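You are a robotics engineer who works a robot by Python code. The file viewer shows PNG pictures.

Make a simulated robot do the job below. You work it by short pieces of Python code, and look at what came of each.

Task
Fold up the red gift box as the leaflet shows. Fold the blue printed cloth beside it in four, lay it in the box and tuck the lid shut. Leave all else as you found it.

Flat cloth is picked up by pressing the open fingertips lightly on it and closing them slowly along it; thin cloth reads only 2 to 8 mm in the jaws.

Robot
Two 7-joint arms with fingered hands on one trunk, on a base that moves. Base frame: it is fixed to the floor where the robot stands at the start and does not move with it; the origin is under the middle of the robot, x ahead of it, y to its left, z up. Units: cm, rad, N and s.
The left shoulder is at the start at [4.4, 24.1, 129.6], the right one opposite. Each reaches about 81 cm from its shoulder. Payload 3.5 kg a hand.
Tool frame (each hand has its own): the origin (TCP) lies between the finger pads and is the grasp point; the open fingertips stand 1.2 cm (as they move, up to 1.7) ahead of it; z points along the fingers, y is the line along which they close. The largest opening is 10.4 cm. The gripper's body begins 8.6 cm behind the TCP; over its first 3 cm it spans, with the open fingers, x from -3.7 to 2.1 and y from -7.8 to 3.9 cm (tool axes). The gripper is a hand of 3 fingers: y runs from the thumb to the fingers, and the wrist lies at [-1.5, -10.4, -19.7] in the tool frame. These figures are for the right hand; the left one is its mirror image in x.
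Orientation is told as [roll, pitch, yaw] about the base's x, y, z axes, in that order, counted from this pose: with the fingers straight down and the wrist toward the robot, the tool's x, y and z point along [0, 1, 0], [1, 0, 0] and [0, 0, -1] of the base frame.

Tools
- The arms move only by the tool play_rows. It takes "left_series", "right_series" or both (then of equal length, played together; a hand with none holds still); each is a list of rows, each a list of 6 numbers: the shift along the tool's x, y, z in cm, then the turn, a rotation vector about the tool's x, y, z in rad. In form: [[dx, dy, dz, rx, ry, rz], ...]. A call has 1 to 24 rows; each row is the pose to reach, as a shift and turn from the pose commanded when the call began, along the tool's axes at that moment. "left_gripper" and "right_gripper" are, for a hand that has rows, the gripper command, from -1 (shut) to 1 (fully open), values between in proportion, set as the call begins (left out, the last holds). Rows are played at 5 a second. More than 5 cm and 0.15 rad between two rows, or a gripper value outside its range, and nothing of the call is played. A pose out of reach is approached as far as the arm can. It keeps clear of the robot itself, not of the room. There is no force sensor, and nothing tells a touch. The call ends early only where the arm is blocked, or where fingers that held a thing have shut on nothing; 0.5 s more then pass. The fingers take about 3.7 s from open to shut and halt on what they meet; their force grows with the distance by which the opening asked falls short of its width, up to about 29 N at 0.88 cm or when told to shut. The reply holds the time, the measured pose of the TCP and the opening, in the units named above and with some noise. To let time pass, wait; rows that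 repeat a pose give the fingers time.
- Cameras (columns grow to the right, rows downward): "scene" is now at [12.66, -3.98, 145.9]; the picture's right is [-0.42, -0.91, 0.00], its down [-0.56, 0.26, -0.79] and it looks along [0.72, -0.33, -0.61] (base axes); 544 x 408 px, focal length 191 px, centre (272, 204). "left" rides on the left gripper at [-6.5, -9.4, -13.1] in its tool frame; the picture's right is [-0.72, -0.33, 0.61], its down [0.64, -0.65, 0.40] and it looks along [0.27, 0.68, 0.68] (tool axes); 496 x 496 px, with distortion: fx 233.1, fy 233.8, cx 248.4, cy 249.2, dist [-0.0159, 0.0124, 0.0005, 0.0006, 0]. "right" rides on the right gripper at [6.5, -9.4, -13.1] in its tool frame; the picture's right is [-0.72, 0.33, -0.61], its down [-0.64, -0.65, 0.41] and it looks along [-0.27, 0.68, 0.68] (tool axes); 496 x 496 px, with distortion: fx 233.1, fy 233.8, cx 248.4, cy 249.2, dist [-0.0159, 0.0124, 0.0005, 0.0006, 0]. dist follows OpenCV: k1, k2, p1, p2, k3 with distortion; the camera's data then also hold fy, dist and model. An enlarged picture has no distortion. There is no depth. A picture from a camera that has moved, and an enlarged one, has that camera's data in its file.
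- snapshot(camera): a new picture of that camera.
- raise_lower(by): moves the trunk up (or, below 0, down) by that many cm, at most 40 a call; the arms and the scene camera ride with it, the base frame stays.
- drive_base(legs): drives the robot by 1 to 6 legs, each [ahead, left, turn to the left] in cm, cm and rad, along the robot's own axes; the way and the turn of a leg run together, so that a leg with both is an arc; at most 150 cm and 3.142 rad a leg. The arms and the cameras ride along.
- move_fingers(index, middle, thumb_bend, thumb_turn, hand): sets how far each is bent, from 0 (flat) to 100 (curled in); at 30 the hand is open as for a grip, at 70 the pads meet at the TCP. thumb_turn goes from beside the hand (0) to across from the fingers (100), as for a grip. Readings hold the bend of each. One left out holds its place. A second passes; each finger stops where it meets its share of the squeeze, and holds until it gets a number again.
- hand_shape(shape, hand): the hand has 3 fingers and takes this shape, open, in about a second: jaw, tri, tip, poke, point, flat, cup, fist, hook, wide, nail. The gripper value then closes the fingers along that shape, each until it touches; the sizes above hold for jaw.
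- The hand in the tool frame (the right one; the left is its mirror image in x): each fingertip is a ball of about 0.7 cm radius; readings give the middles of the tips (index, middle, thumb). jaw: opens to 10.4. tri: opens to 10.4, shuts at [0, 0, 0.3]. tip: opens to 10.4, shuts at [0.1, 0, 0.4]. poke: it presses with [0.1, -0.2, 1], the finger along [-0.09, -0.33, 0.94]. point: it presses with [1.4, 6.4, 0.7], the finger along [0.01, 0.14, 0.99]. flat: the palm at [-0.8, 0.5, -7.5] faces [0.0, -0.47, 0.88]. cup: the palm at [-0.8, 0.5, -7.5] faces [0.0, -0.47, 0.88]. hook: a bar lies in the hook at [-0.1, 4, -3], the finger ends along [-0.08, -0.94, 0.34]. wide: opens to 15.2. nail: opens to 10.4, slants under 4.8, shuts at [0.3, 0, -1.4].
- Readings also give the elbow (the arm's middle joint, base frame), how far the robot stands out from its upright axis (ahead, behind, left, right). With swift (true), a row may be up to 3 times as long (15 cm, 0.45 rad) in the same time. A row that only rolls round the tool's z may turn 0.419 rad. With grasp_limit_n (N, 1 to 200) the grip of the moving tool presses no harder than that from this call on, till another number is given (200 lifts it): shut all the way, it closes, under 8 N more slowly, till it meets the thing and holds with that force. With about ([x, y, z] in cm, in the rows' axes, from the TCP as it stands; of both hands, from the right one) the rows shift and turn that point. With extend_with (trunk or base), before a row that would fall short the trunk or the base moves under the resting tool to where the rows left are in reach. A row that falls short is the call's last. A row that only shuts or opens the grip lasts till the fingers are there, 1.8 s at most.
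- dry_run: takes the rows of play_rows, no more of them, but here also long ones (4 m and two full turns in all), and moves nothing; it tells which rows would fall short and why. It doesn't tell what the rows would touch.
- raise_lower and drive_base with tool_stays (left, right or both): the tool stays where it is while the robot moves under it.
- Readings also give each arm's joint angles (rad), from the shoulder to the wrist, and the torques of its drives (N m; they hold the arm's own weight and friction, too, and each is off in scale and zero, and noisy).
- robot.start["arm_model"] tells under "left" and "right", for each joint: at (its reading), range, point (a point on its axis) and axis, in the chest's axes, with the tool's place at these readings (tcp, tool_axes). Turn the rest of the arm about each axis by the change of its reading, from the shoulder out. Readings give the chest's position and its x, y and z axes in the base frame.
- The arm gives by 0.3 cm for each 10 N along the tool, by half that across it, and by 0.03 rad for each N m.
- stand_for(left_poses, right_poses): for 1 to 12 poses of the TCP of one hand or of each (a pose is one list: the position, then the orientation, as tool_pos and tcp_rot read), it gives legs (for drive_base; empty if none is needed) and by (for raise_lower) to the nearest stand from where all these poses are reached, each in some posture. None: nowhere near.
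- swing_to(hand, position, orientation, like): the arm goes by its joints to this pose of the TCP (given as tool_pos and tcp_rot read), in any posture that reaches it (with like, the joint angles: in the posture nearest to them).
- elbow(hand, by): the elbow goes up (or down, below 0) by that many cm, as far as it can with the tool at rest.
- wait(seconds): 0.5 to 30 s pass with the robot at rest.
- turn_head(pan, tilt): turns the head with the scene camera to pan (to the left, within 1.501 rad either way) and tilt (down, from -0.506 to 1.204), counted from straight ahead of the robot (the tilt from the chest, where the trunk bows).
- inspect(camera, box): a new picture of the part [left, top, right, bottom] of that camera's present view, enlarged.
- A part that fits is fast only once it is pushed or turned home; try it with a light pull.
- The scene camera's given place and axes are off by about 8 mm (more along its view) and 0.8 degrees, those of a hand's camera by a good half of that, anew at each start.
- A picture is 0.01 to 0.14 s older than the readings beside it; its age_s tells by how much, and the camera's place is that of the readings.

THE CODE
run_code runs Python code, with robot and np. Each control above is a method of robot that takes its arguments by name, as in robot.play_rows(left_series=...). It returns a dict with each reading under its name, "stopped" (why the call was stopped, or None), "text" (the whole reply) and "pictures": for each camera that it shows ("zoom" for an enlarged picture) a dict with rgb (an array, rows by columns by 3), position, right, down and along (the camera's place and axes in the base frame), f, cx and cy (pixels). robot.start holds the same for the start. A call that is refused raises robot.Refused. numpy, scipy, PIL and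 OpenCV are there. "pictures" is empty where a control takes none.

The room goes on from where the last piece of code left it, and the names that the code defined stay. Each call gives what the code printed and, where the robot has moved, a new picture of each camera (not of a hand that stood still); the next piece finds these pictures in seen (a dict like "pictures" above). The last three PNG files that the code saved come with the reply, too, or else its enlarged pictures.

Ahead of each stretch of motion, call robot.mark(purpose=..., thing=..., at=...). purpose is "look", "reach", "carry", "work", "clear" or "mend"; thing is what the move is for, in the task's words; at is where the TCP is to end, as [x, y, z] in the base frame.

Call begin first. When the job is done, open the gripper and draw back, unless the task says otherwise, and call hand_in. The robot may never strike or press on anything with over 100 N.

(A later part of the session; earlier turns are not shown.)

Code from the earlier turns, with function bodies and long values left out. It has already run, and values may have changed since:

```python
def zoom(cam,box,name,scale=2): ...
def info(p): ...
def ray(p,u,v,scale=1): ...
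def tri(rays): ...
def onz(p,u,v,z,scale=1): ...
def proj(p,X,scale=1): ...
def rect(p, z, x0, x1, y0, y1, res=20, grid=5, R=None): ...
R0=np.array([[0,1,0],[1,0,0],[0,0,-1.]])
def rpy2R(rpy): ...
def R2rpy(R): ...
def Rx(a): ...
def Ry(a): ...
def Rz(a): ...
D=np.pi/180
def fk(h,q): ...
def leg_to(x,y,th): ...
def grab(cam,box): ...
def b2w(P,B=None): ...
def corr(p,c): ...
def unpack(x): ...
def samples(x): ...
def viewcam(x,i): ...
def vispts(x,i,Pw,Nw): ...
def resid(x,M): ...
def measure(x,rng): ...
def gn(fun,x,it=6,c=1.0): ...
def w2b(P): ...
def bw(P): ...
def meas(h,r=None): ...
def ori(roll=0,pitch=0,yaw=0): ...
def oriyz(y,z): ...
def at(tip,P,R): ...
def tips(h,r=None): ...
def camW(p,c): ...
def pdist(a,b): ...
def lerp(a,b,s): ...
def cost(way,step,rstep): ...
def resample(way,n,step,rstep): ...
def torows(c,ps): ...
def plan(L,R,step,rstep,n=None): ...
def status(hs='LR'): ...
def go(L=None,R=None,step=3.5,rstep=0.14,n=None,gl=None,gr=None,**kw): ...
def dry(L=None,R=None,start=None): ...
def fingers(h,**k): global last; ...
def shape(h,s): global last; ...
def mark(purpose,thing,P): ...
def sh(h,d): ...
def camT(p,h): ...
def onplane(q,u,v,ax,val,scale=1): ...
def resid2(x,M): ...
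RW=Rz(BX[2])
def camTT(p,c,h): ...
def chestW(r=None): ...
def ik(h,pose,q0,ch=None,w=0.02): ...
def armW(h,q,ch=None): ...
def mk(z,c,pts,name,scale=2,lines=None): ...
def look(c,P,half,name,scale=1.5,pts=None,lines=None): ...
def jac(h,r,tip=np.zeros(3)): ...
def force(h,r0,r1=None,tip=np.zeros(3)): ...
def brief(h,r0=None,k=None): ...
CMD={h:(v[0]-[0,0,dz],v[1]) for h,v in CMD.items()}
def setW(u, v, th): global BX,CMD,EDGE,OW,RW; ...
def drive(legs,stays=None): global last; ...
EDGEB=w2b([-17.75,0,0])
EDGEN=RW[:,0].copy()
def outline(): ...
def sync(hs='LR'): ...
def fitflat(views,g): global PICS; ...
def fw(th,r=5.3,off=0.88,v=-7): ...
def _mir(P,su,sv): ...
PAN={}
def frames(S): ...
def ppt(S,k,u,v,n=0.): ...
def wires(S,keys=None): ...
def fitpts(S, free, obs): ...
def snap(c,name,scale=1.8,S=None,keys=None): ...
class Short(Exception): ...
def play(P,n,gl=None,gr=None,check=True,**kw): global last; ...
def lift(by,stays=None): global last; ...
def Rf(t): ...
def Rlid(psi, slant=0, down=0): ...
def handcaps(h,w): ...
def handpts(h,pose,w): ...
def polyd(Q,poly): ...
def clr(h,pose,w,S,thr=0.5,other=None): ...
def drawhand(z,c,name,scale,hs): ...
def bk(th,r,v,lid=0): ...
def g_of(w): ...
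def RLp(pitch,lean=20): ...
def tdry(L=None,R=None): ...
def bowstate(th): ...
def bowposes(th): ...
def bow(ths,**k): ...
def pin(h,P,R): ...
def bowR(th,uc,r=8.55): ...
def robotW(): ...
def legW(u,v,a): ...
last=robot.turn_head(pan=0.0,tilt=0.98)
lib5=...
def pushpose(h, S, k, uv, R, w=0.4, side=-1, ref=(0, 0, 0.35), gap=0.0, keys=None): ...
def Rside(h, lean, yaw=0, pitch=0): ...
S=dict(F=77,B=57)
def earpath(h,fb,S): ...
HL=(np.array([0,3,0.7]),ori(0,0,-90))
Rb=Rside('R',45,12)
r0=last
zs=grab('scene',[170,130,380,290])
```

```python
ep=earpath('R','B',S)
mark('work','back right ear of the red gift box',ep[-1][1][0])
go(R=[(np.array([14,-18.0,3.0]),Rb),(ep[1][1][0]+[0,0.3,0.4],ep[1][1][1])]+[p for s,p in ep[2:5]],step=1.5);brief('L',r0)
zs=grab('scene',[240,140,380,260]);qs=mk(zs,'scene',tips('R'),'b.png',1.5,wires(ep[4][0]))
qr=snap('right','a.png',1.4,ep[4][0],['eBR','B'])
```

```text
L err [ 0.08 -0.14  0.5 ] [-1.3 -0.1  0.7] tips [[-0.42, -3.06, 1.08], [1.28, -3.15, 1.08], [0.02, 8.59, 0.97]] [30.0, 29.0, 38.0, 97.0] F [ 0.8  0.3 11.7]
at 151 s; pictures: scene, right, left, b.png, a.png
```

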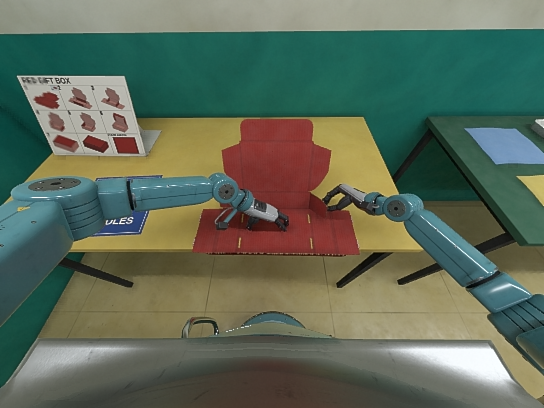

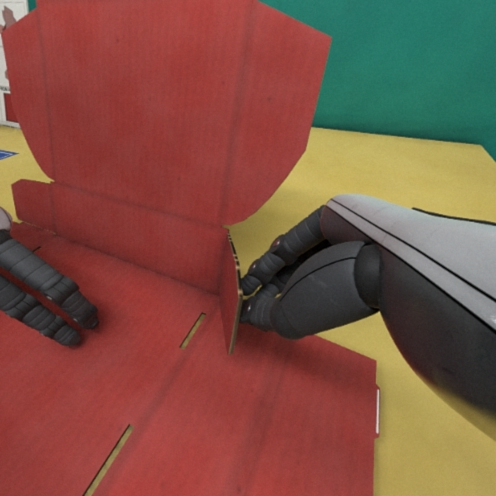

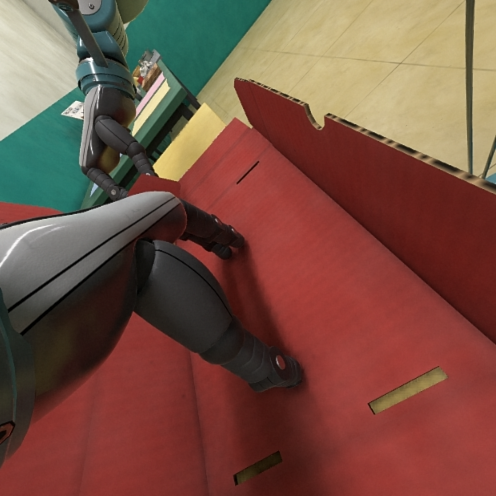

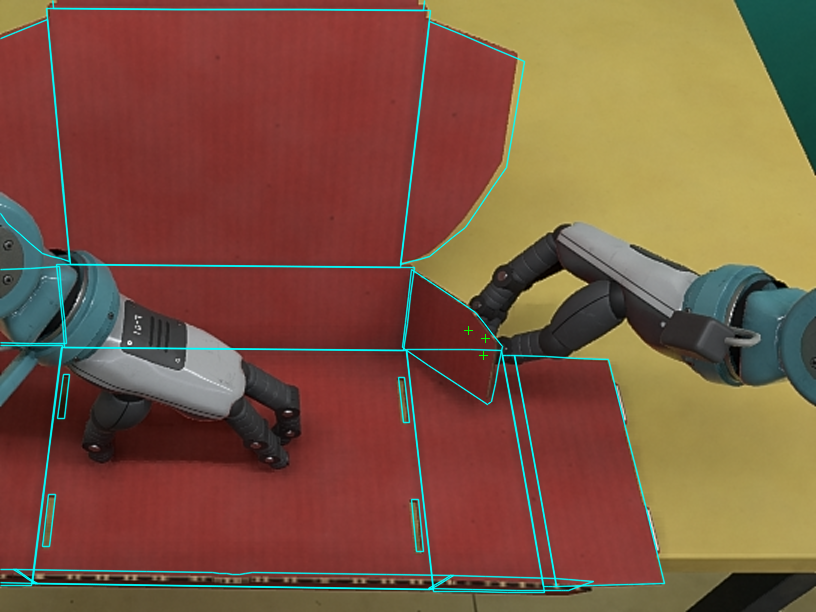

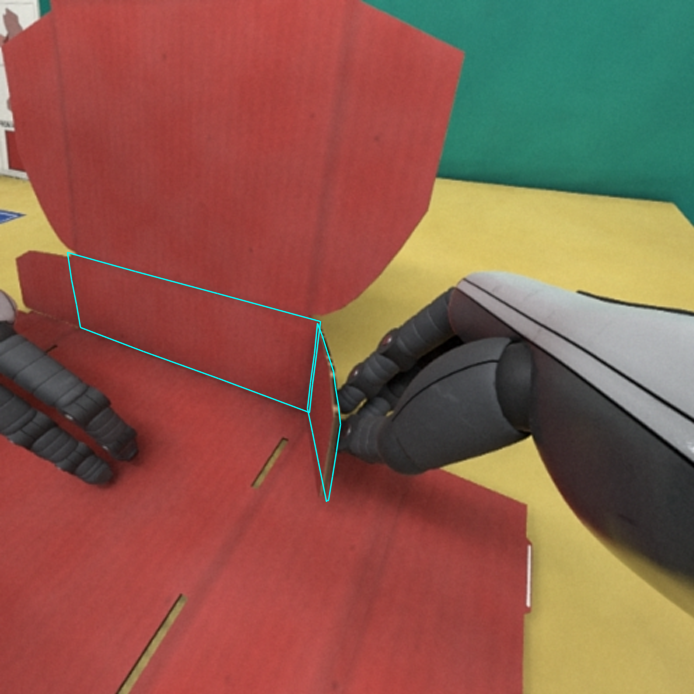

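```python
go(R=[p for s,p in ep[5:]],step=1.5);brief('R')
zs=grab('scene',[240,140,380,260]);qs=mk(zs,'scene',tips('R'),'b.png',1.5,wires(ep[-1][0]))
qr=snap('right','a.png',1.4,ep[-1][0],['eBR','B'])
```

```text
R err [0.03 0.03 0.03] [ 0.3  0.2 -0.2] tips [[7.66, -8.55, 6.11], [7.28, -9.77, 4.98], [5.69, -8.6, 5.72]] [68.0, 69.0, 68.0, 100.0]
at 155 s; pictures: scene, right, b.png, a.png
```

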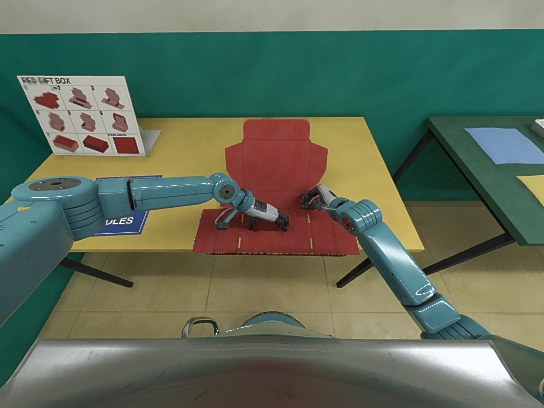

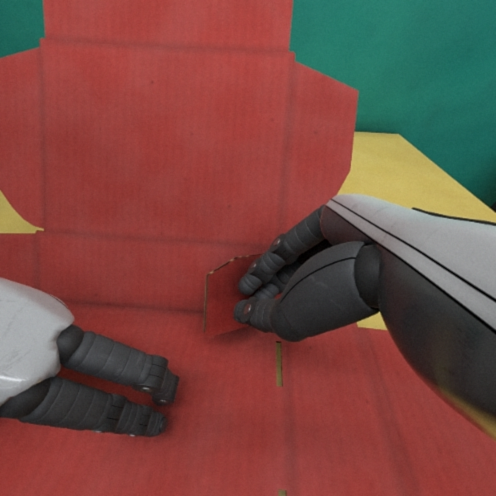

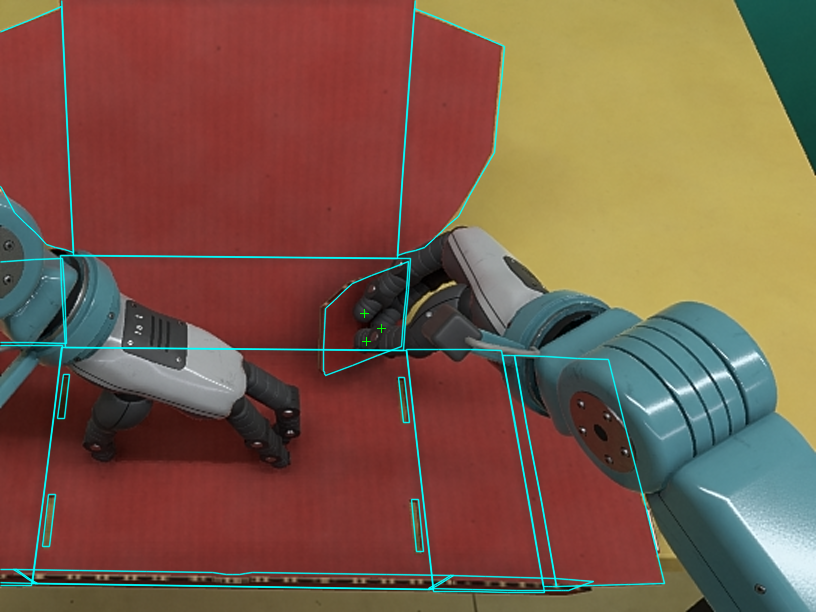

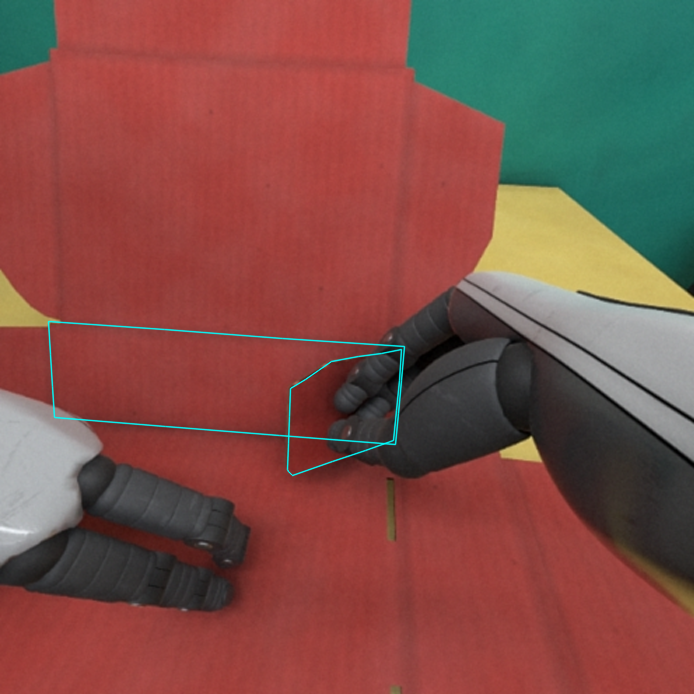

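```python
s=dict(S,B=54,eBR=153);p=pushpose('R',s,'eBR',(12,-17.6),Rside('R',36,-22));print(p[0],clr('R',p,.4,s,.5,('L',HL,10.4)))
go(R=[p],n=2);brief('R')
zs=grab('scene',[240,140,380,260]);qs=mk(zs,'scene',tips('R'),'b.png',1.3,wires(s))
qr=snap('right','a.png',1.3,s,['eBR','B'])
mark('reach','front right ear of the red gift box',[-14.5,-17.5,3])
ef=earpath('R','F',dict(S,eBR=75))
go(R=[(np.array([4.5,-12.5,6.6]),Rside('R',38,-5)),(np.array([3.5,-18,7.5]),Rside('R',42,0)),(np.array([-6,-21,10]),Rside('R',45,-10)),(np.array([-13.5,-20,9]),ef[0][1][1]),(np.array([-14.5,-17.6,3.0]),ef[0][1][1])],step=3)
zs=grab('scene',[240,140,380,260]);qs=mk(zs,'scene',tips('R'),'c.png',1.5,wires(dict(S,eBR=80)))
```

```text
[ 7.442 -7.765  5.355] {'eBR:i2': 0.4, 'eBR:i3': -0.0, 'eBR:m2': 0.4, 'eBR:m3': 0.4}
R err [-0.03  0.08 -0.04] [-0.   0.1 -0.1] tips [[8.38, -7.34, 5.42], [7.95, -8.57, 4.31], [6.51, -7.19, 5.02]] [70.0, 69.0, 68.0, 100.0]
at 164 s; pictures: scene, right, b.png, a.png, c.png
```

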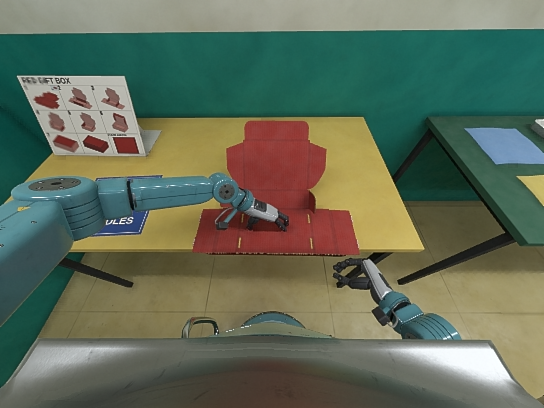

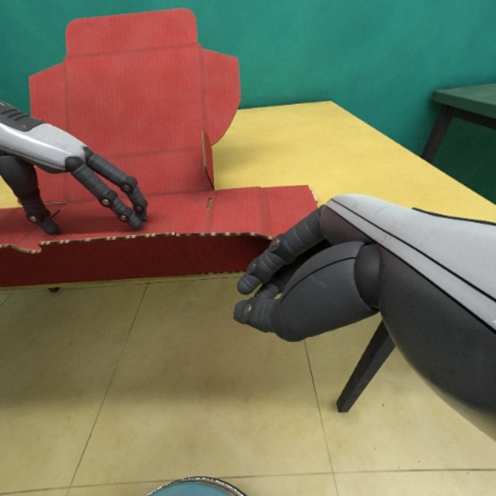

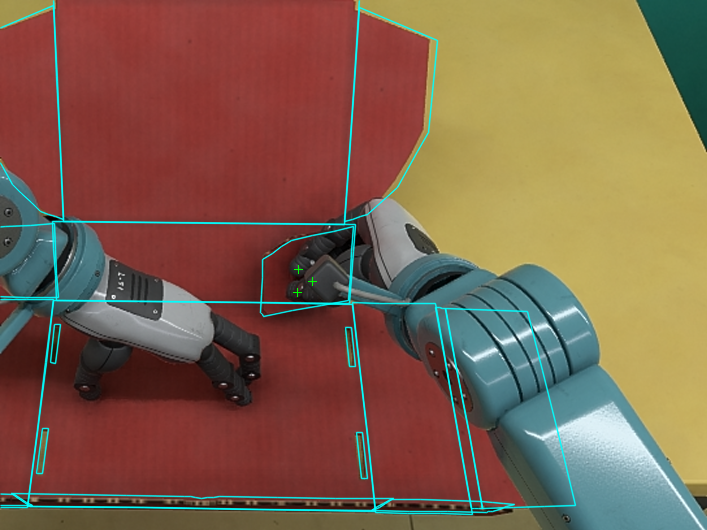

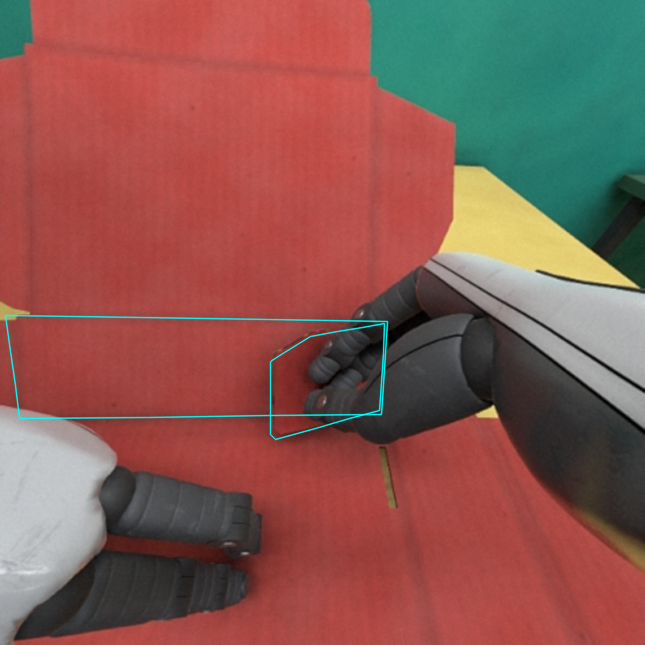

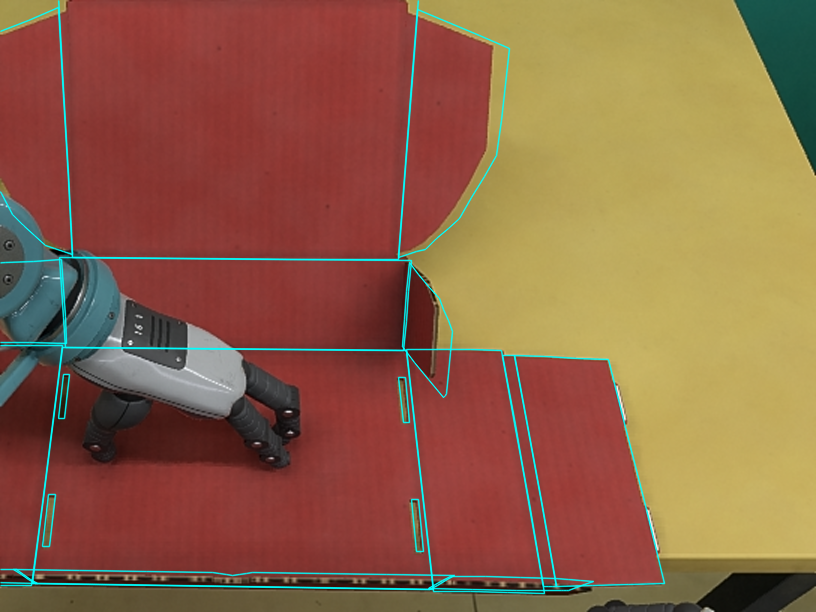

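```python
S.update(B=51,eBR=87)
def earpath(h,fb,S):
    sv=1 if h=='L' else -1;su=-1 if fb=='F' else 1;k='e'+fb+h;out=[]
    for a in (-8,10,25,40,55,70,85,100,115,127,139,152):
        s=dict(S);s[k]=a
        s[fb]=S[fb]+np.interp(a,[-8,0,15,45,90,152],[0,0,12,13,3,-3] if fb=='B' else [0,0,8,8,0,-5])
        R=Rside(h,np.interp(a,[0,90],[45,38]),np.interp(a,[0,90,152],[-20,0,22] if fb=='F' else [12,0,-22]))
        out.append((s,pushpose(h,s,k,(su*12.0,sv*17.6),R)))
    return out
ef=earpath('R','F',S)
for s,p in ef[5:]: print(s['eFR'],p[0].round(1),{k:v for k,v in clr('R',p,.4,s,.7,('L',HL,10.4)).items() if 'eFR' not in k})
mark('work','front right ear of the red gift box',ef[-1][1][0])
go(R=[p for s,p in ef[1:]],step=1.5);brief('R');brief('L',r0)
zs=grab('scene',[240,160,380,280]);qs=mk(zs,'scene',tips('R'),'b.png',1.4,wires(ef[-1][0]))
ql=snap('left','a.png',1.4,ef[-1][0],['eFR','F'])
```

```text
70 [ -4.5 -15.6   4.4] {}
85 [ -4.  -14.1   4.8] {}
100 [ -3.9 -12.4   5. ] {}
115 [ -4.1 -10.7   5. ] {}
127 [-4.6 -9.7  5. ] {}
139 [-5.1 -8.7  4.9] {}
152 [-5.9 -7.8  4.8] {}
R err [ 0.08 -0.03  0.04] [-0.2  0.2 -0.1] tips [[-5.26, -6.88, 4.82], [-4.88, -8.09, 3.77], [-6.86, -8.12, 4.51]] [69.0, 69.0, 68.0, 100.0] 
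L err [ 0.11 -0.21  0.52] [-1.3 -0.1  0.7] tips [[-0.39, -3.14, 1.1], [1.3, -3.13, 0.96], [-0.01, 8.33, 0.97]] [30.0, 30.0, 38.0, 97.0] F [ 1.8 -0.7 11.5]
at 168 s; pictures: scene, right, b.png, a.png
```

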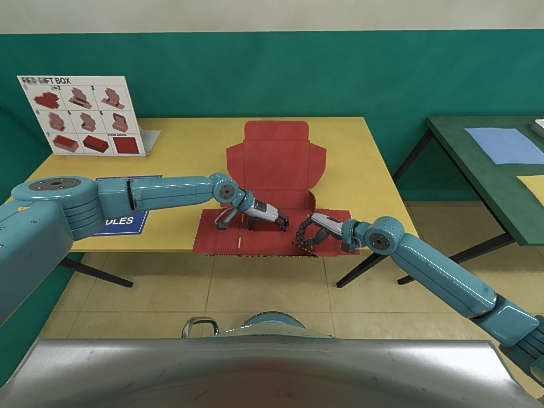

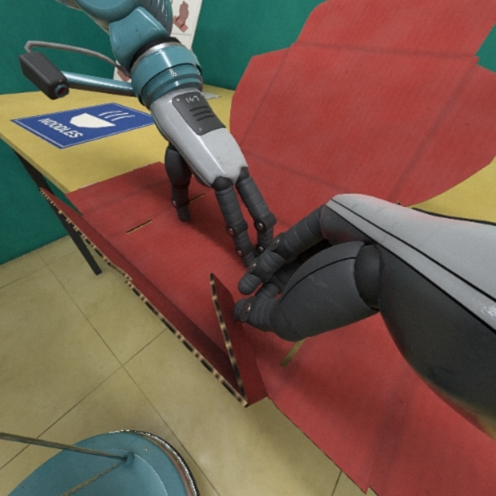

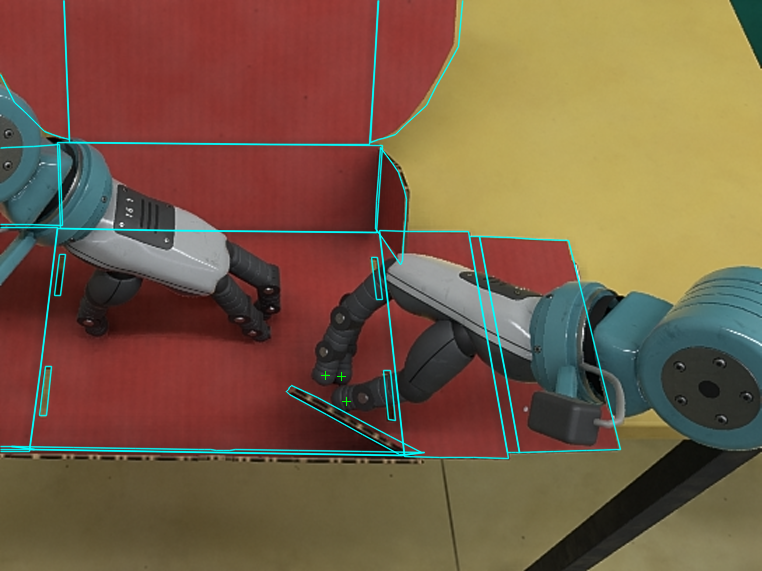

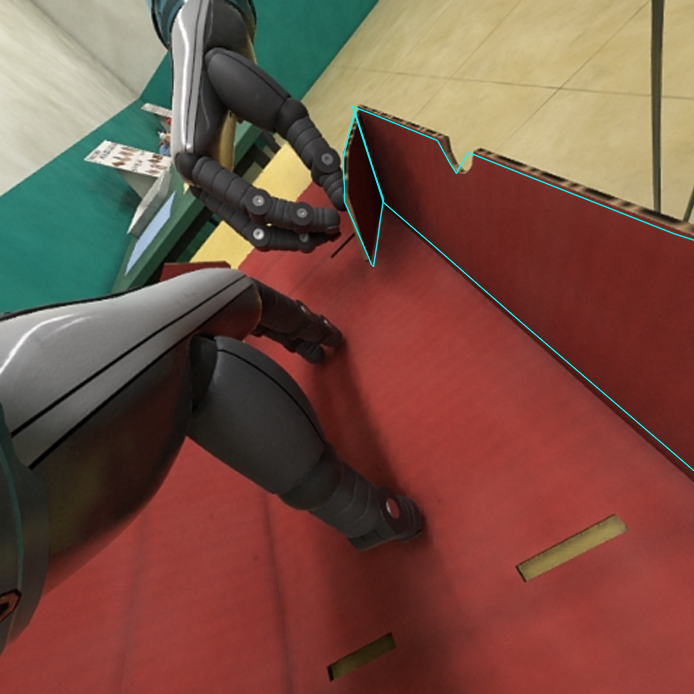

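```python
S.update(eFR=87,F=72)
def chk(P,n,S,wl=(10.4,10.4),wr=(10.4,10.4),thr=0.6):
    for i in range(n):
        f=min(1,(i+1)*0.2/3.7*10.4)
        W=lambda w:w[0]+np.clip(w[1]-w[0],-(i+1)*0.56,(i+1)*0.56)
        pl=P['L'][i] if 'L' in P else CMD['L'];pr=P['R'][i] if 'R' in P else CMD['R']
        a=clr('L',pl,W(wl),S,thr,('R',pr,W(wr))) if 'L' in P else {};b=clr('R',pr,W(wr),S,thr,('L',pl,W(wl))) if 'R' in P else {}
        if a or b: print(i,'L',pl[0].round(1),a,'R',pr[0].round(1),b)
HR=(np.array([0,-3.5,0.55]),ori(0,0,90));Rbl=Rside('L',45,12)
wl=[sh('L',[0,0.5,5]),(np.array([1,12,11.]),ori(0,0,-70)),(np.array([8,23,12.]),Rside('L',35,15)),(np.array([17,25,9.]),Rside('L',48,10)),(np.array([18.0,18.2,3.0]),Rbl)]
wr=[(np.array([-3.5,-11.5,6.]),Rside('R',36,10)),(np.array([-3,-14,11.]),Rside('R',30,25)),(np.array([-1,-6,13.]),ori(0,0,75)),(np.array([0,-3.5,8.]),ori(0,0,90)),(np.array([0,-3.5,2.2]),ori(0,0,90))]
P,n=plan(wl,wr,2.6,0.13);chk(P,n,S,(10.4,.4),(.4,10.4))
mark('reach','back left ear of the red gift box',[18,18.2,3])
play(P,n,gl=g_of(.4),gr=1.0);r0=last
go(R=[HR],n=2);brief('R',r0);brief('L')
zs=grab('scene',[170,130,380,290]);qs=mk(zs,'scene',tips('L'),'b.png',1.6,wires(S))
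```

```text
0 L [0.  3.3 3.3] {} R [-4.9 -9.3  5.3] {'eFR:t1': -0.1, 'eFR:t2': -0.6, 'eFR:t3': 0.3}
1 L [0.  3.6 5.8] {} R [ -3.9 -10.9   5.8] {'eFR:m2': 0.2, 'eFR:m3': 0.1, 'eFR:t2': -0.8, 'eFR:t3': -0.7}
2 L [0.3 5.8 7.1] {} R [ -3.4 -12.    7. ] {'eFR:i3': 0.6, 'eFR:m3': -0.5, 'eFR:t2': 0.5, 'eFR:t3': -0.8}
3 L [0.5 7.9 8.5] {} R [ -3.2 -12.8   8.7] {'eFR:m3': 0.5, 'eFR:t3': 0.4}
R err [0.18 0.12 0.6 ] [ 1.3 -0.4 -0.2] tips [[-0.35, 2.44, 0.95], [1.25, 2.44, 0.99], [0.22, -9.38, 0.94]] [30.0, 31.0, 13.0, 98.0] F [-0.6 -3.1 12.5]
L err [-0.23  0.12 -0.21] [-0.4  0.4  0.1] tips [[18.55, 17.45, 2.87], [18.76, 18.53, 1.78], [16.77, 18.29, 2.59]] [69.0, 68.0, 68.0, 100.0]
at 174 s; pictures: scene, right, left, b.png
```

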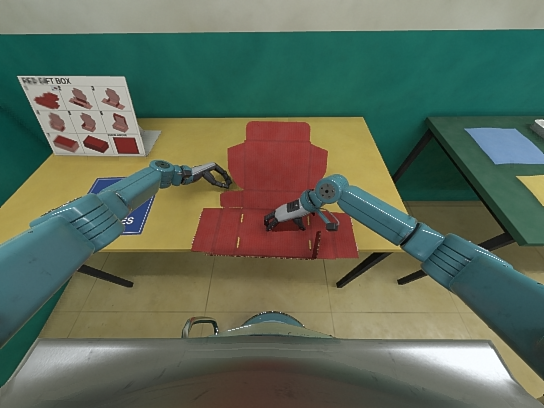

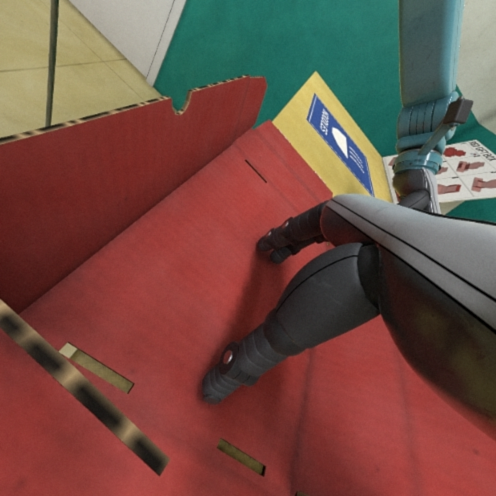

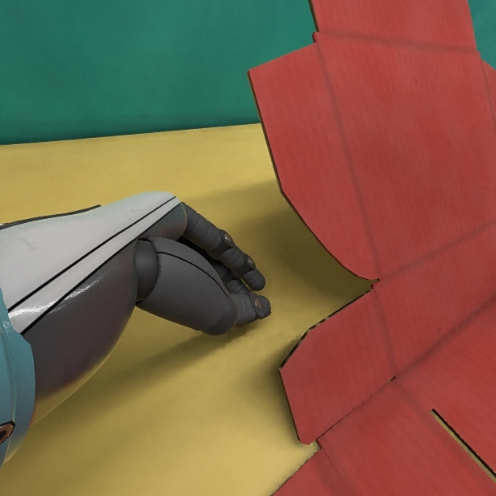

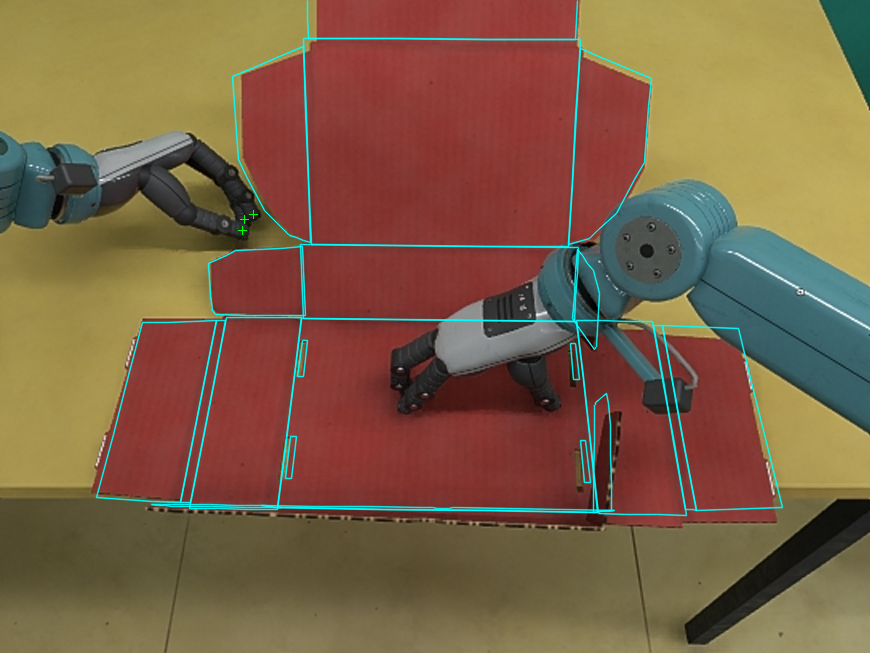

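```python
ql=camW(seen['left'],'left')
obs=[(qs,1.6,(144,318),'iL',8.1,26.5),(qs,1.6,(93,494),'iL',-8.1,26.5),(qs,1.6,(736,336),'iR',8.1,-26.5),(qs,1.6,(777,522),'iR',-8.1,-26.5),(qs,1.6,(650,85),'dR',29.6,-17.1),(qs,1.6,(242,76),'dL',29.6,17.1),(qs,1.6,(146,509),'eFL',-13.7,20.3),(qs,1.6,(603,528),'F',-15.5,-12.1),(qs,1.6,(618,411),'eFR',-13.7,-20.3),(ql,1,(249,72),'dL',29.6,17.1),(ql,1,(279,370),'eBL',13.7,20.3)]
S=fitpts(S,['u','v','yaw','B','F','eFR'],obs)
setW(S['u'],S['v'],S['yaw']*D);S.update(u=0,v=0,yaw=0)
def edge_u(v):
    e=bw(EDGEB);n=RW.T@EDGEN;return e[0]-(v-e[1])*n[1]/n[0]
print(edge_u(24),edge_u(-24))
def earpath(h,fb,S):
    sv=1 if h=='L' else -1;su=-1 if fb=='F' else 1;k='e'+fb+h;out=[]
    for a in (-8,10,25,40,55,70,85,100,115,127,139,152):
        s=dict(S);s[k]=a
        s[fb]=np.interp(a,[-8,0,15,45,90,152],[S[fb],S[fb],67,69,59,50] if fb=='B' else [S[fb],S[fb],83,83,76,69])
        R=Rside(h,np.interp(a,[0,90],[45,38]),np.interp(a,[0,90,152],[-20,0,22] if fb=='F' else [12,0,-22]))
        out.append((s,pushpose(h,s,k,(su*12.0,sv*17.6),R)))
    return out
ep=earpath('L','B',S)
for s,p in ep[1:]: print(s['eBL'],p[0].round(1),{k:v for k,v in clr('L',p,.4,s,.7,('R',CMD['R'],10.4)).items() if 'eBL' not in k})
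mark('work','back left ear of the red gift box',ep[-1][1][0])
go(L=[(np.array([14.6,17.9,2.9]),Rbl),(ep[1][1][0]+[0,-0.3,0.4],ep[1][1][1])]+[p for s,p in ep[2:]],step=1.5);brief('L');brief('R',r0)
zs=grab('scene',[170,140,310,260]);qs=mk(zs,'scene',tips('L'),'b.png',1.4,wires(ep[-1][0]))
ql=snap('left','a.png',1.3,ep[-1][0],['eBL','B'])
```

```text
{'u': -0.3, 'v': 0.3, 'yaw': -1.5, 'B': 46.5, 'F': 66.2, 'eFR': 80.4} res [-0.17  0.09 -0.16 -0.12  0.29  0.24  0.12 -0.16  0.07 -0.04 -0.07 -0.07
 -0.2  -0.05  0.28  0.12  0.03 -0.16 -0.17 -0.04 -0.02  0.  ]
-7.300406399717141 -5.3481388577177915
10 [12.2 18.3  2.2] {'table:m3': 0.4}
25 [ 9.7 18.3  3.6] {}
40 [ 7.8 17.6  4.3] {}
55 [ 6.4 16.4  5. ] {}
70 [ 5.8 15.1  5.6] {}
85 [ 5.6 14.   6. ] {}
100 [ 5.6 12.5  6.3] {}
115 [ 5.8 11.   6.4] {}
127 [6.3 9.9 6.2] {}
139 [6.9 8.8 5.9] {}
152 [7.8 7.8 5.4] {}
L err [-0.01  0.12 -0.21] [-0.4 -0.   0.4] tips [[8.77, 7.62, 5.17], [8.4, 8.79, 4.28], [6.93, 7.38, 5.0]] [69.0, 68.0, 68.0, 100.0] 
R err [0.16 0.2  0.55] [ 1.5 -0.4 -0.1] tips [[-0.1, 2.23, 0.92], [1.56, 2.34, 0.98], [0.75, -9.84, 1.02]] [30.0, 30.0, 10.0, 97.0] F [ 0.  -1.  10.1]
at 180 s; pictures: scene, left, b.png, a.png
```

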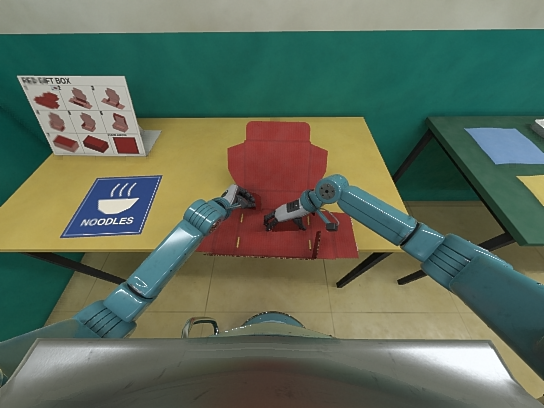

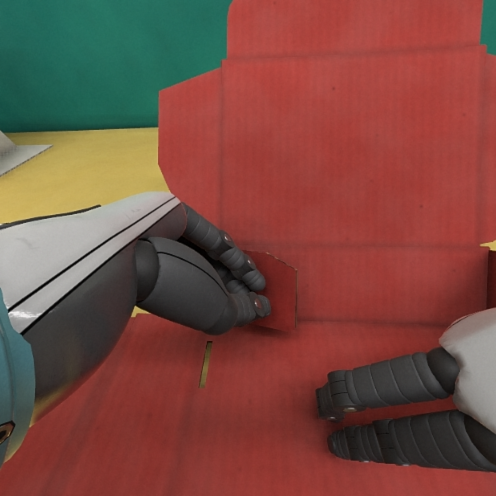

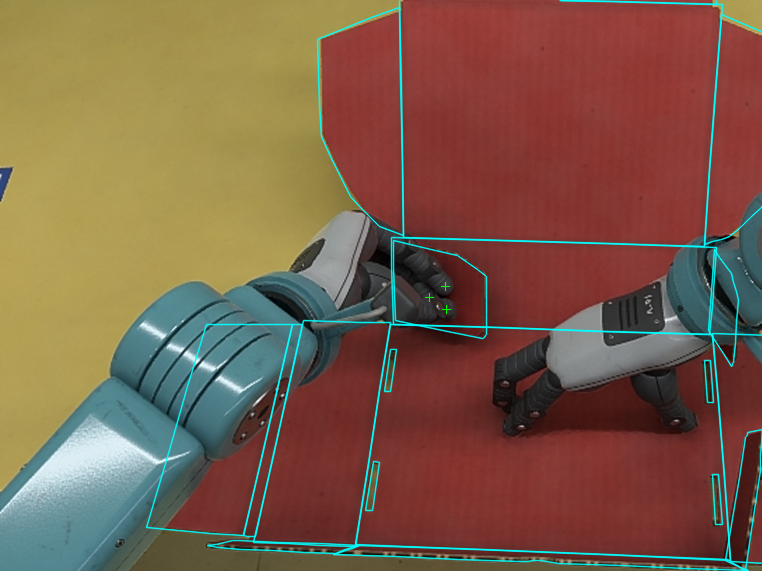

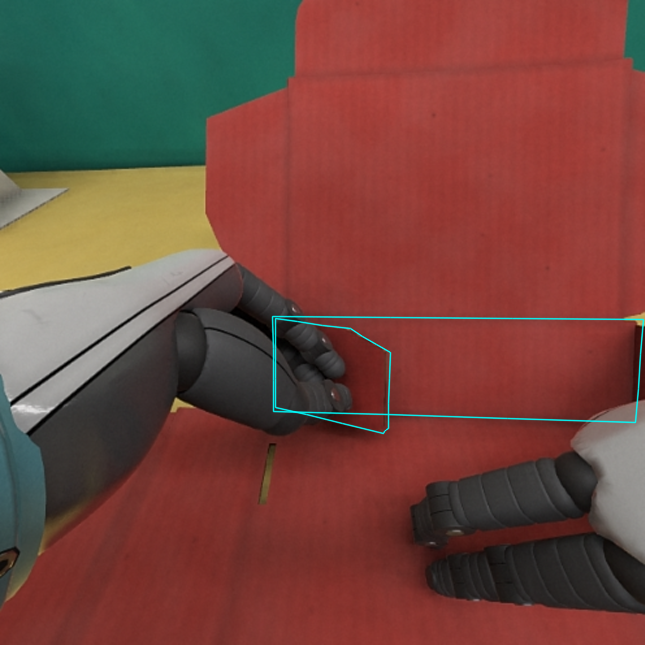

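```python
S.update(B=48,eBL=85,eBR=82);ef=earpath('L','F',S)
mark('reach','front left ear of the red gift box',[-15.3,17.6,3])
wl=[(np.array([4.5,12.5,6.8]),Rside('L',38,-5)),(np.array([3.5,18,7.5]),Rside('L',42,0)),(np.array([-6,21,10]),Rside('L',45,-10)),(np.array([-14.3,20,9]),ef[0][1][1]),(np.array([-15.3,17.6,2.8]),ef[0][1][1])]
go(L=wl,step=3)
for s,p in ef: print(s['eFL'],p[0].round(1),{k:v for k,v in clr('L',p,.4,s,.7,('R',CMD['R'],10.4)).items() if 'eFL' not in k})
mark('work','front left ear of the red gift box',ef[-1][1][0])
go(L=[p for s,p in ef[1:]],step=1.5);brief('L');brief('R',r0)
zs=grab('scene',[170,160,310,280]);qs=mk(zs,'scene',tips('L'),'b.png',1.4,wires(ef[-1][0]))
```

```text
-8 [-14.7  17.2   1.4] {}
10 [-11.2  18.2   3.2] {}
25 [-8.8 18.2  3.7] {}
40 [-7.  17.7  3.9] {}
55 [-5.6 16.8  4.2] {}
70 [-4.6 15.6  4.5] {}
85 [-4.1 14.1  4.9] {}
100 [-4.  12.4  5.1] {}
115 [-4.3 10.7  5.2] {}
127 [-4.7  9.7  5.2] {}
139 [-5.4  8.7  5.1] {}
152 [-6.2  7.8  4.9] {}
L err [-0.07  0.07 -0.18] [-0.3 -0.1  0.3] tips [[-5.75, 7.0, 4.74], [-5.18, 8.05, 3.76], [-7.22, 8.06, 4.47]] [69.0, 68.0, 68.0, 100.0] 
R err [0.16 0.22 0.64] [ 1.4 -0.4 -0.1] tips [[-0.1, 2.25, 1.0], [1.44, 2.36, 0.99], [0.71, -9.48, 0.88]] [30.0, 30.0, 32.0, 97.0] F [-0.  -1.3 11.6]
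at 186 s; pictures: scene, left, b.png
```

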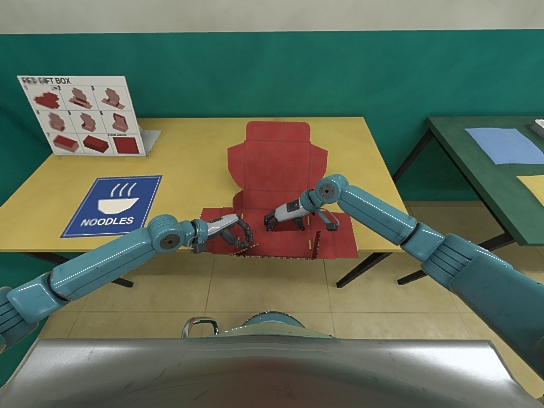

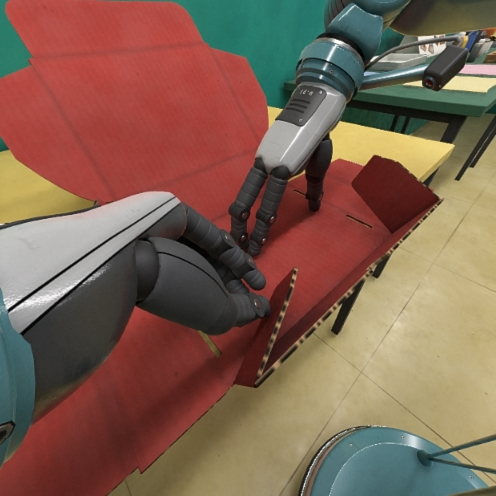

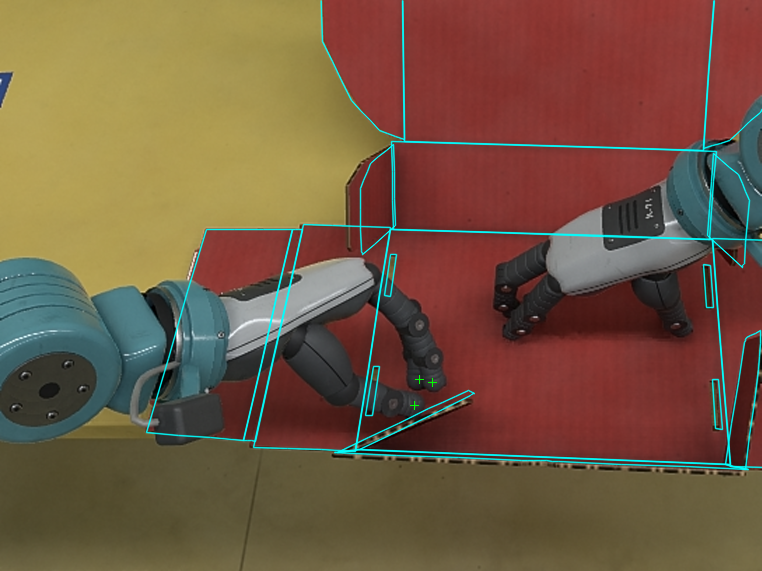

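```python
S.update(eFL=80,eBL=77,F=67)
def Rpt(h,a,e,roll=0):
    # handshake: fingers outward, pointing a degrees inward from ahead and e degrees down
    s=-1 if h=='L' else 1;a*=D;e*=D
    z=np.array([np.cos(a)*np.cos(e),s*np.sin(a)*np.cos(e),-np.sin(e)]);y=np.array([np.sin(a),-s*np.cos(a),0])
    return oriyz(y,z)@Rz(roll*D)
def sidepath(h,S,u0):
    sv=1 if h=='L' else -1;k='o'+h;out=[]
    for a in (0,10,20,30,42,55,68,80,90,99):
        s=dict(S);s[k]=a
        R=Rpt(h,np.interp(a,[0,20,55,90],[32,36,55,68]),np.interp(a,[0,20,55,90],[-3,0,15,28]))
        uv=(np.interp(a,[0,22,42,68],[u0,u0,-6,-3.5]),sv*np.interp(a,[0,30,68],[18.0,18.3,20.8]))
        out.append((s,pushpose(h,s,k,uv,R,keys=[k,'s'+h,'i'+h])))
    return out
sp=sidepath('L',S,-8.2)
for s,p in sp: print(s['oL'],p[0].round(1),clr('L',p,.4,s,.5,('R',CMD['R'],10.4)))
R0s=sp[0][1][1]
wl=[(np.array([-4.3,11,5.2]),Rside('L',38,8)),(np.array([-4.3,14.8,5.]),Rside('L',38,0)),(np.array([-6.5,19,6.]),Rside('L',48,-12)),(np.array([-11.5,19,3.5]),Rpt('L',45,20)),(np.array([-12,18.2,-1.7]),R0s),(sp[0][1][0]+[0,0,-0.3],R0s)]
P,n=plan(wl,None,2.5,.13);chk(P,n,S,(.4,.4))
tdry(L=wl+[p for s,p in sp])
```

```text
0 [-8.5 18.2 -1.4] {'oL:i2': 0.4, 'oL:i3': 0.0, 'sL:i2': 0.0, 'sL:i3': 0.0, 'iL:i2': -0.0, 'iL:i3': 0.1}
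10 [-8.5 18.4 -0.2] {'oL:i3': -0.0, 'oL:t3': 0.3, 'sL:i2': 0.2, 'sL:i3': -0.0, 'iL:i2': 0.1, 'iL:i3': 0.1}
20 [-8.5 18.4  1.1] {'oL:i3': -0.0, 'oL:t3': 0.0, 'sL:i2': 0.4, 'sL:i3': -0.0, 'iL:i2': 0.3, 'iL:i3': 0.2}
30 [-7.6 18.3  2.1] {'oL:i3': 0.1, 'oL:t3': -0.0, 'sL:i3': 0.1, 'iL:i3': 0.4, 'table:m2': 0.3, 'table:m3': 0.3}
42 [-6.2 18.4  3.8] {'oL:t2': 0.1, 'oL:t3': -0.0, 'sL:i3': 0.3, 'sL:t2': 0.2, 'sL:t3': 0.1, 'iL:i3': 0.3, 'iL:t2': 0.2, 'iL:t3': 0.4}
55 [-4.9 18.   5.8] {'oL:t3': 0.1, 'sL:t3': -0.0, 'iL:i3': 0.4, 'iL:t2': 0.3, 'iL:t3': -0.0}
68 [-3.7 16.9  7.6] {'sL:t3': 0.3, 'iL:i3': 0.4, 'iL:t3': -0.0}
80 [-3.6 15.3  8.4] {'sL:t3': 0.3, 'iL:i3': 0.4, 'iL:t3': -0.0}
90 [-3.6 13.8  8.8] {'eFL:i3': 0.4, 'eFL:m3': -0.0, 'eFL:t3': -0.2, 'sL:t3': 0.4, 'iL:i3': 0.3, 'iL:t3': -0.0}
99 [-3.6 12.4  8.9] {'eFL:m2': 0.5, 'eFL:m3': -0.4, 'eFL:t3': 0.4, 'sL:t3': 0.4, 'iL:i3': 0.4, 'iL:t3': -0.0}
0 L [-5.2  9.5  5. ] {'eFL:t1': -0.8, 'eFL:t2': -0.6} R [ 0.4 -3.8  0.5] {}
1 L [-4.3 11.2  5.2] {'eFL:m2': 0.2, 'eFL:m3': 0.4, 'eFL:t1': 0.1, 'eFL:t2': -0.9, 'eFL:t3': -0.6} R [ 0.4 -3.8  0.5] {}
2 L [-4.3 13.7  5.1] {'eFL:i2': -0.7, 'eFL:i3': -0.9, 'eFL:m2': 0.5, 'eFL:m3': 0.3, 'eFL:t3': -0.2} R [ 0.4 -3.8  0.5] {}
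15 L [-8.5 18.2 -1.7] {'oL:i3': 0.3, 'sL:i2': 0.3, 'sL:i3': 0.3, 'iL:i2': 0.3, 'iL:i3': 0.4} R [ 0.4 -3.8  0.5] {}
every row is in reach
at 186 s; pictures: scene
```

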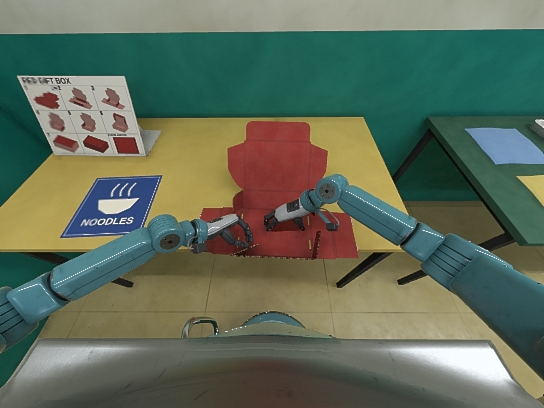

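```python
sync_err=meas('L')[0]-CMD['L'][0]
sp=[(s,(p[0]+[0,-0.6*(s['oL']<25),0.15],p[1])) for s,p in sp]
wl[-2]=(np.array([-12,17.6,-1.6]),R0s);wl[-1]=(sp[0][1][0]+[0,0,-0.35],R0s)
mark('reach','left side wall of the red gift box',wl[-1][0])
go(L=wl,step=2.5);brief('L')
ql=snap('left','a.png',1.3,S,['oL','sL','iL','eFL'])
mark('work','left side wall of the red gift box',sp[-1][1][0])
go(L=[sp[0][1]],R=[sh('R',[0,0,-0.5])],n=2)
go(L=[p for s,p in sp[1:4]],step=1.0);brief('L');brief('R',r0)
zs=grab('scene',[170,150,350,285]);qs=mk(zs,'scene',tips('L'),'b.png',1.5,wires(sp[3][0]))
```

```text
L err [-0.26  0.05 -0.27] [-0.2  0.1  0.2] tips [[-8.05, 18.13, -1.3], [-8.09, 18.04, -2.9], [-9.0, 16.65, -1.81]] [69.0, 70.0, 68.0, 100.0] 
L err [-0.21  0.05 -0.28] [0.  0.3 0.3] tips [[-6.96, 18.7, 2.48], [-6.68, 18.95, 0.9], [-8.19, 17.42, 1.79]] [68.0, 66.0, 68.0, 100.0] 
R err [0.24 0.25 1.13] [ 1.6 -0.6 -0.2] tips [[-0.0, 2.27, 1.01], [1.66, 2.37, 0.93], [0.63, -9.19, 0.95]] [30.0, 30.0, 38.0, 97.0] F [-1.4 -4.4 21.5]
at 192 s; pictures: scene, right, left, a.png, b.png
```

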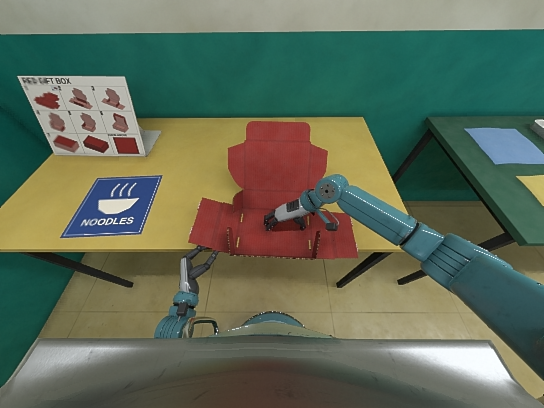

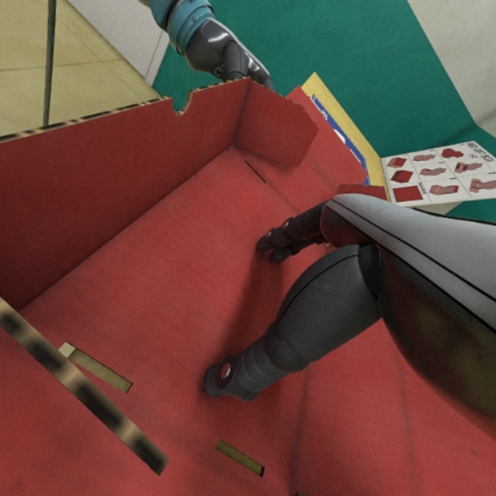

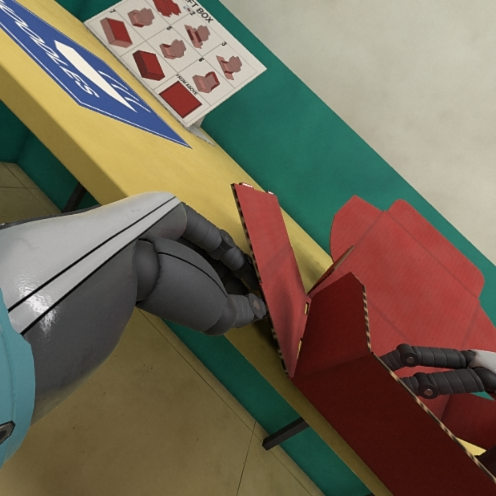

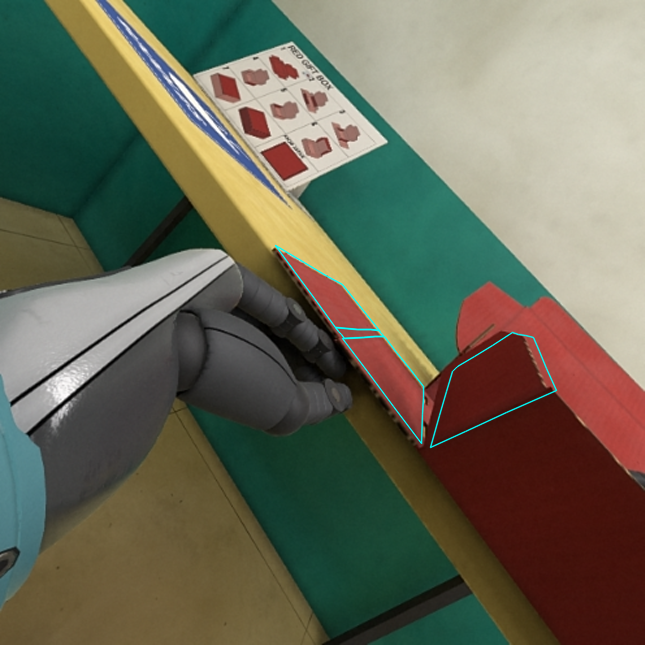

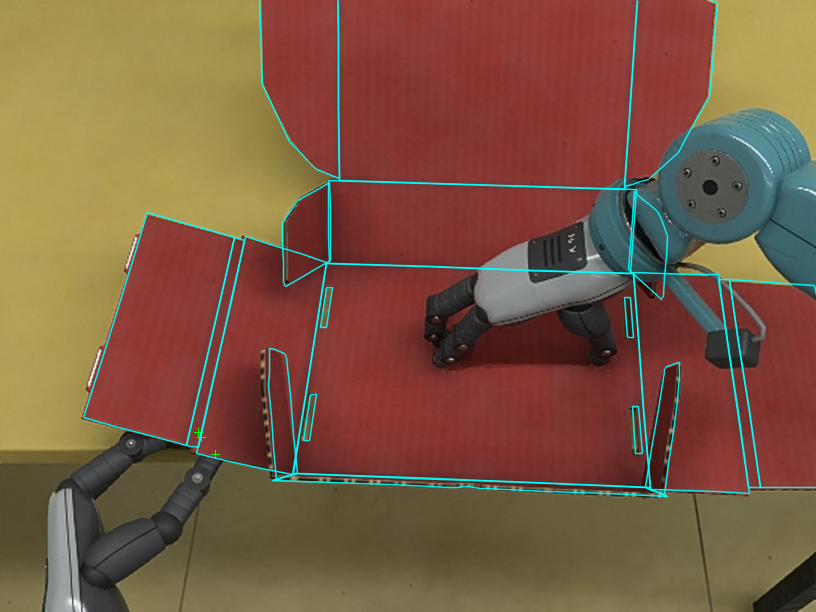

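```python
r1=last
go(L=[p for s,p in sp[4:]],step=1.3);brief('L',r1);brief('R',r0)
s=dict(sp[-1][0],eFL=100,eBL=100)
zs=grab('scene',[180,150,330,280]);qs=mk(zs,'scene',tips('L'),'b.png',1.6,wires(s))
qr=snap('right','a.png',1.6,s,['oL','sL','iL','eFL','F','eBL'])
```

```text
L err [-0.07  0.18 -0.12] [-0.1  0.1  0.2] tips [[-2.74, 12.36, 9.17], [-2.93, 13.1, 7.64], [-4.49, 12.13, 8.73]] [68.0, 68.0, 68.0, 100.0] F [-0.3  0.1  1. ]
R err [0.22 0.25 1.1 ] [ 1.3 -0.5 -0.3] tips [[-0.01, 2.27, 0.95], [1.66, 2.37, 0.87], [0.8, -9.27, 0.87]] [30.0, 30.0, 38.0, 97.0] F [-1.6 -4.5 21. ]
at 198 s; pictures: scene, left, b.png, a.png
```

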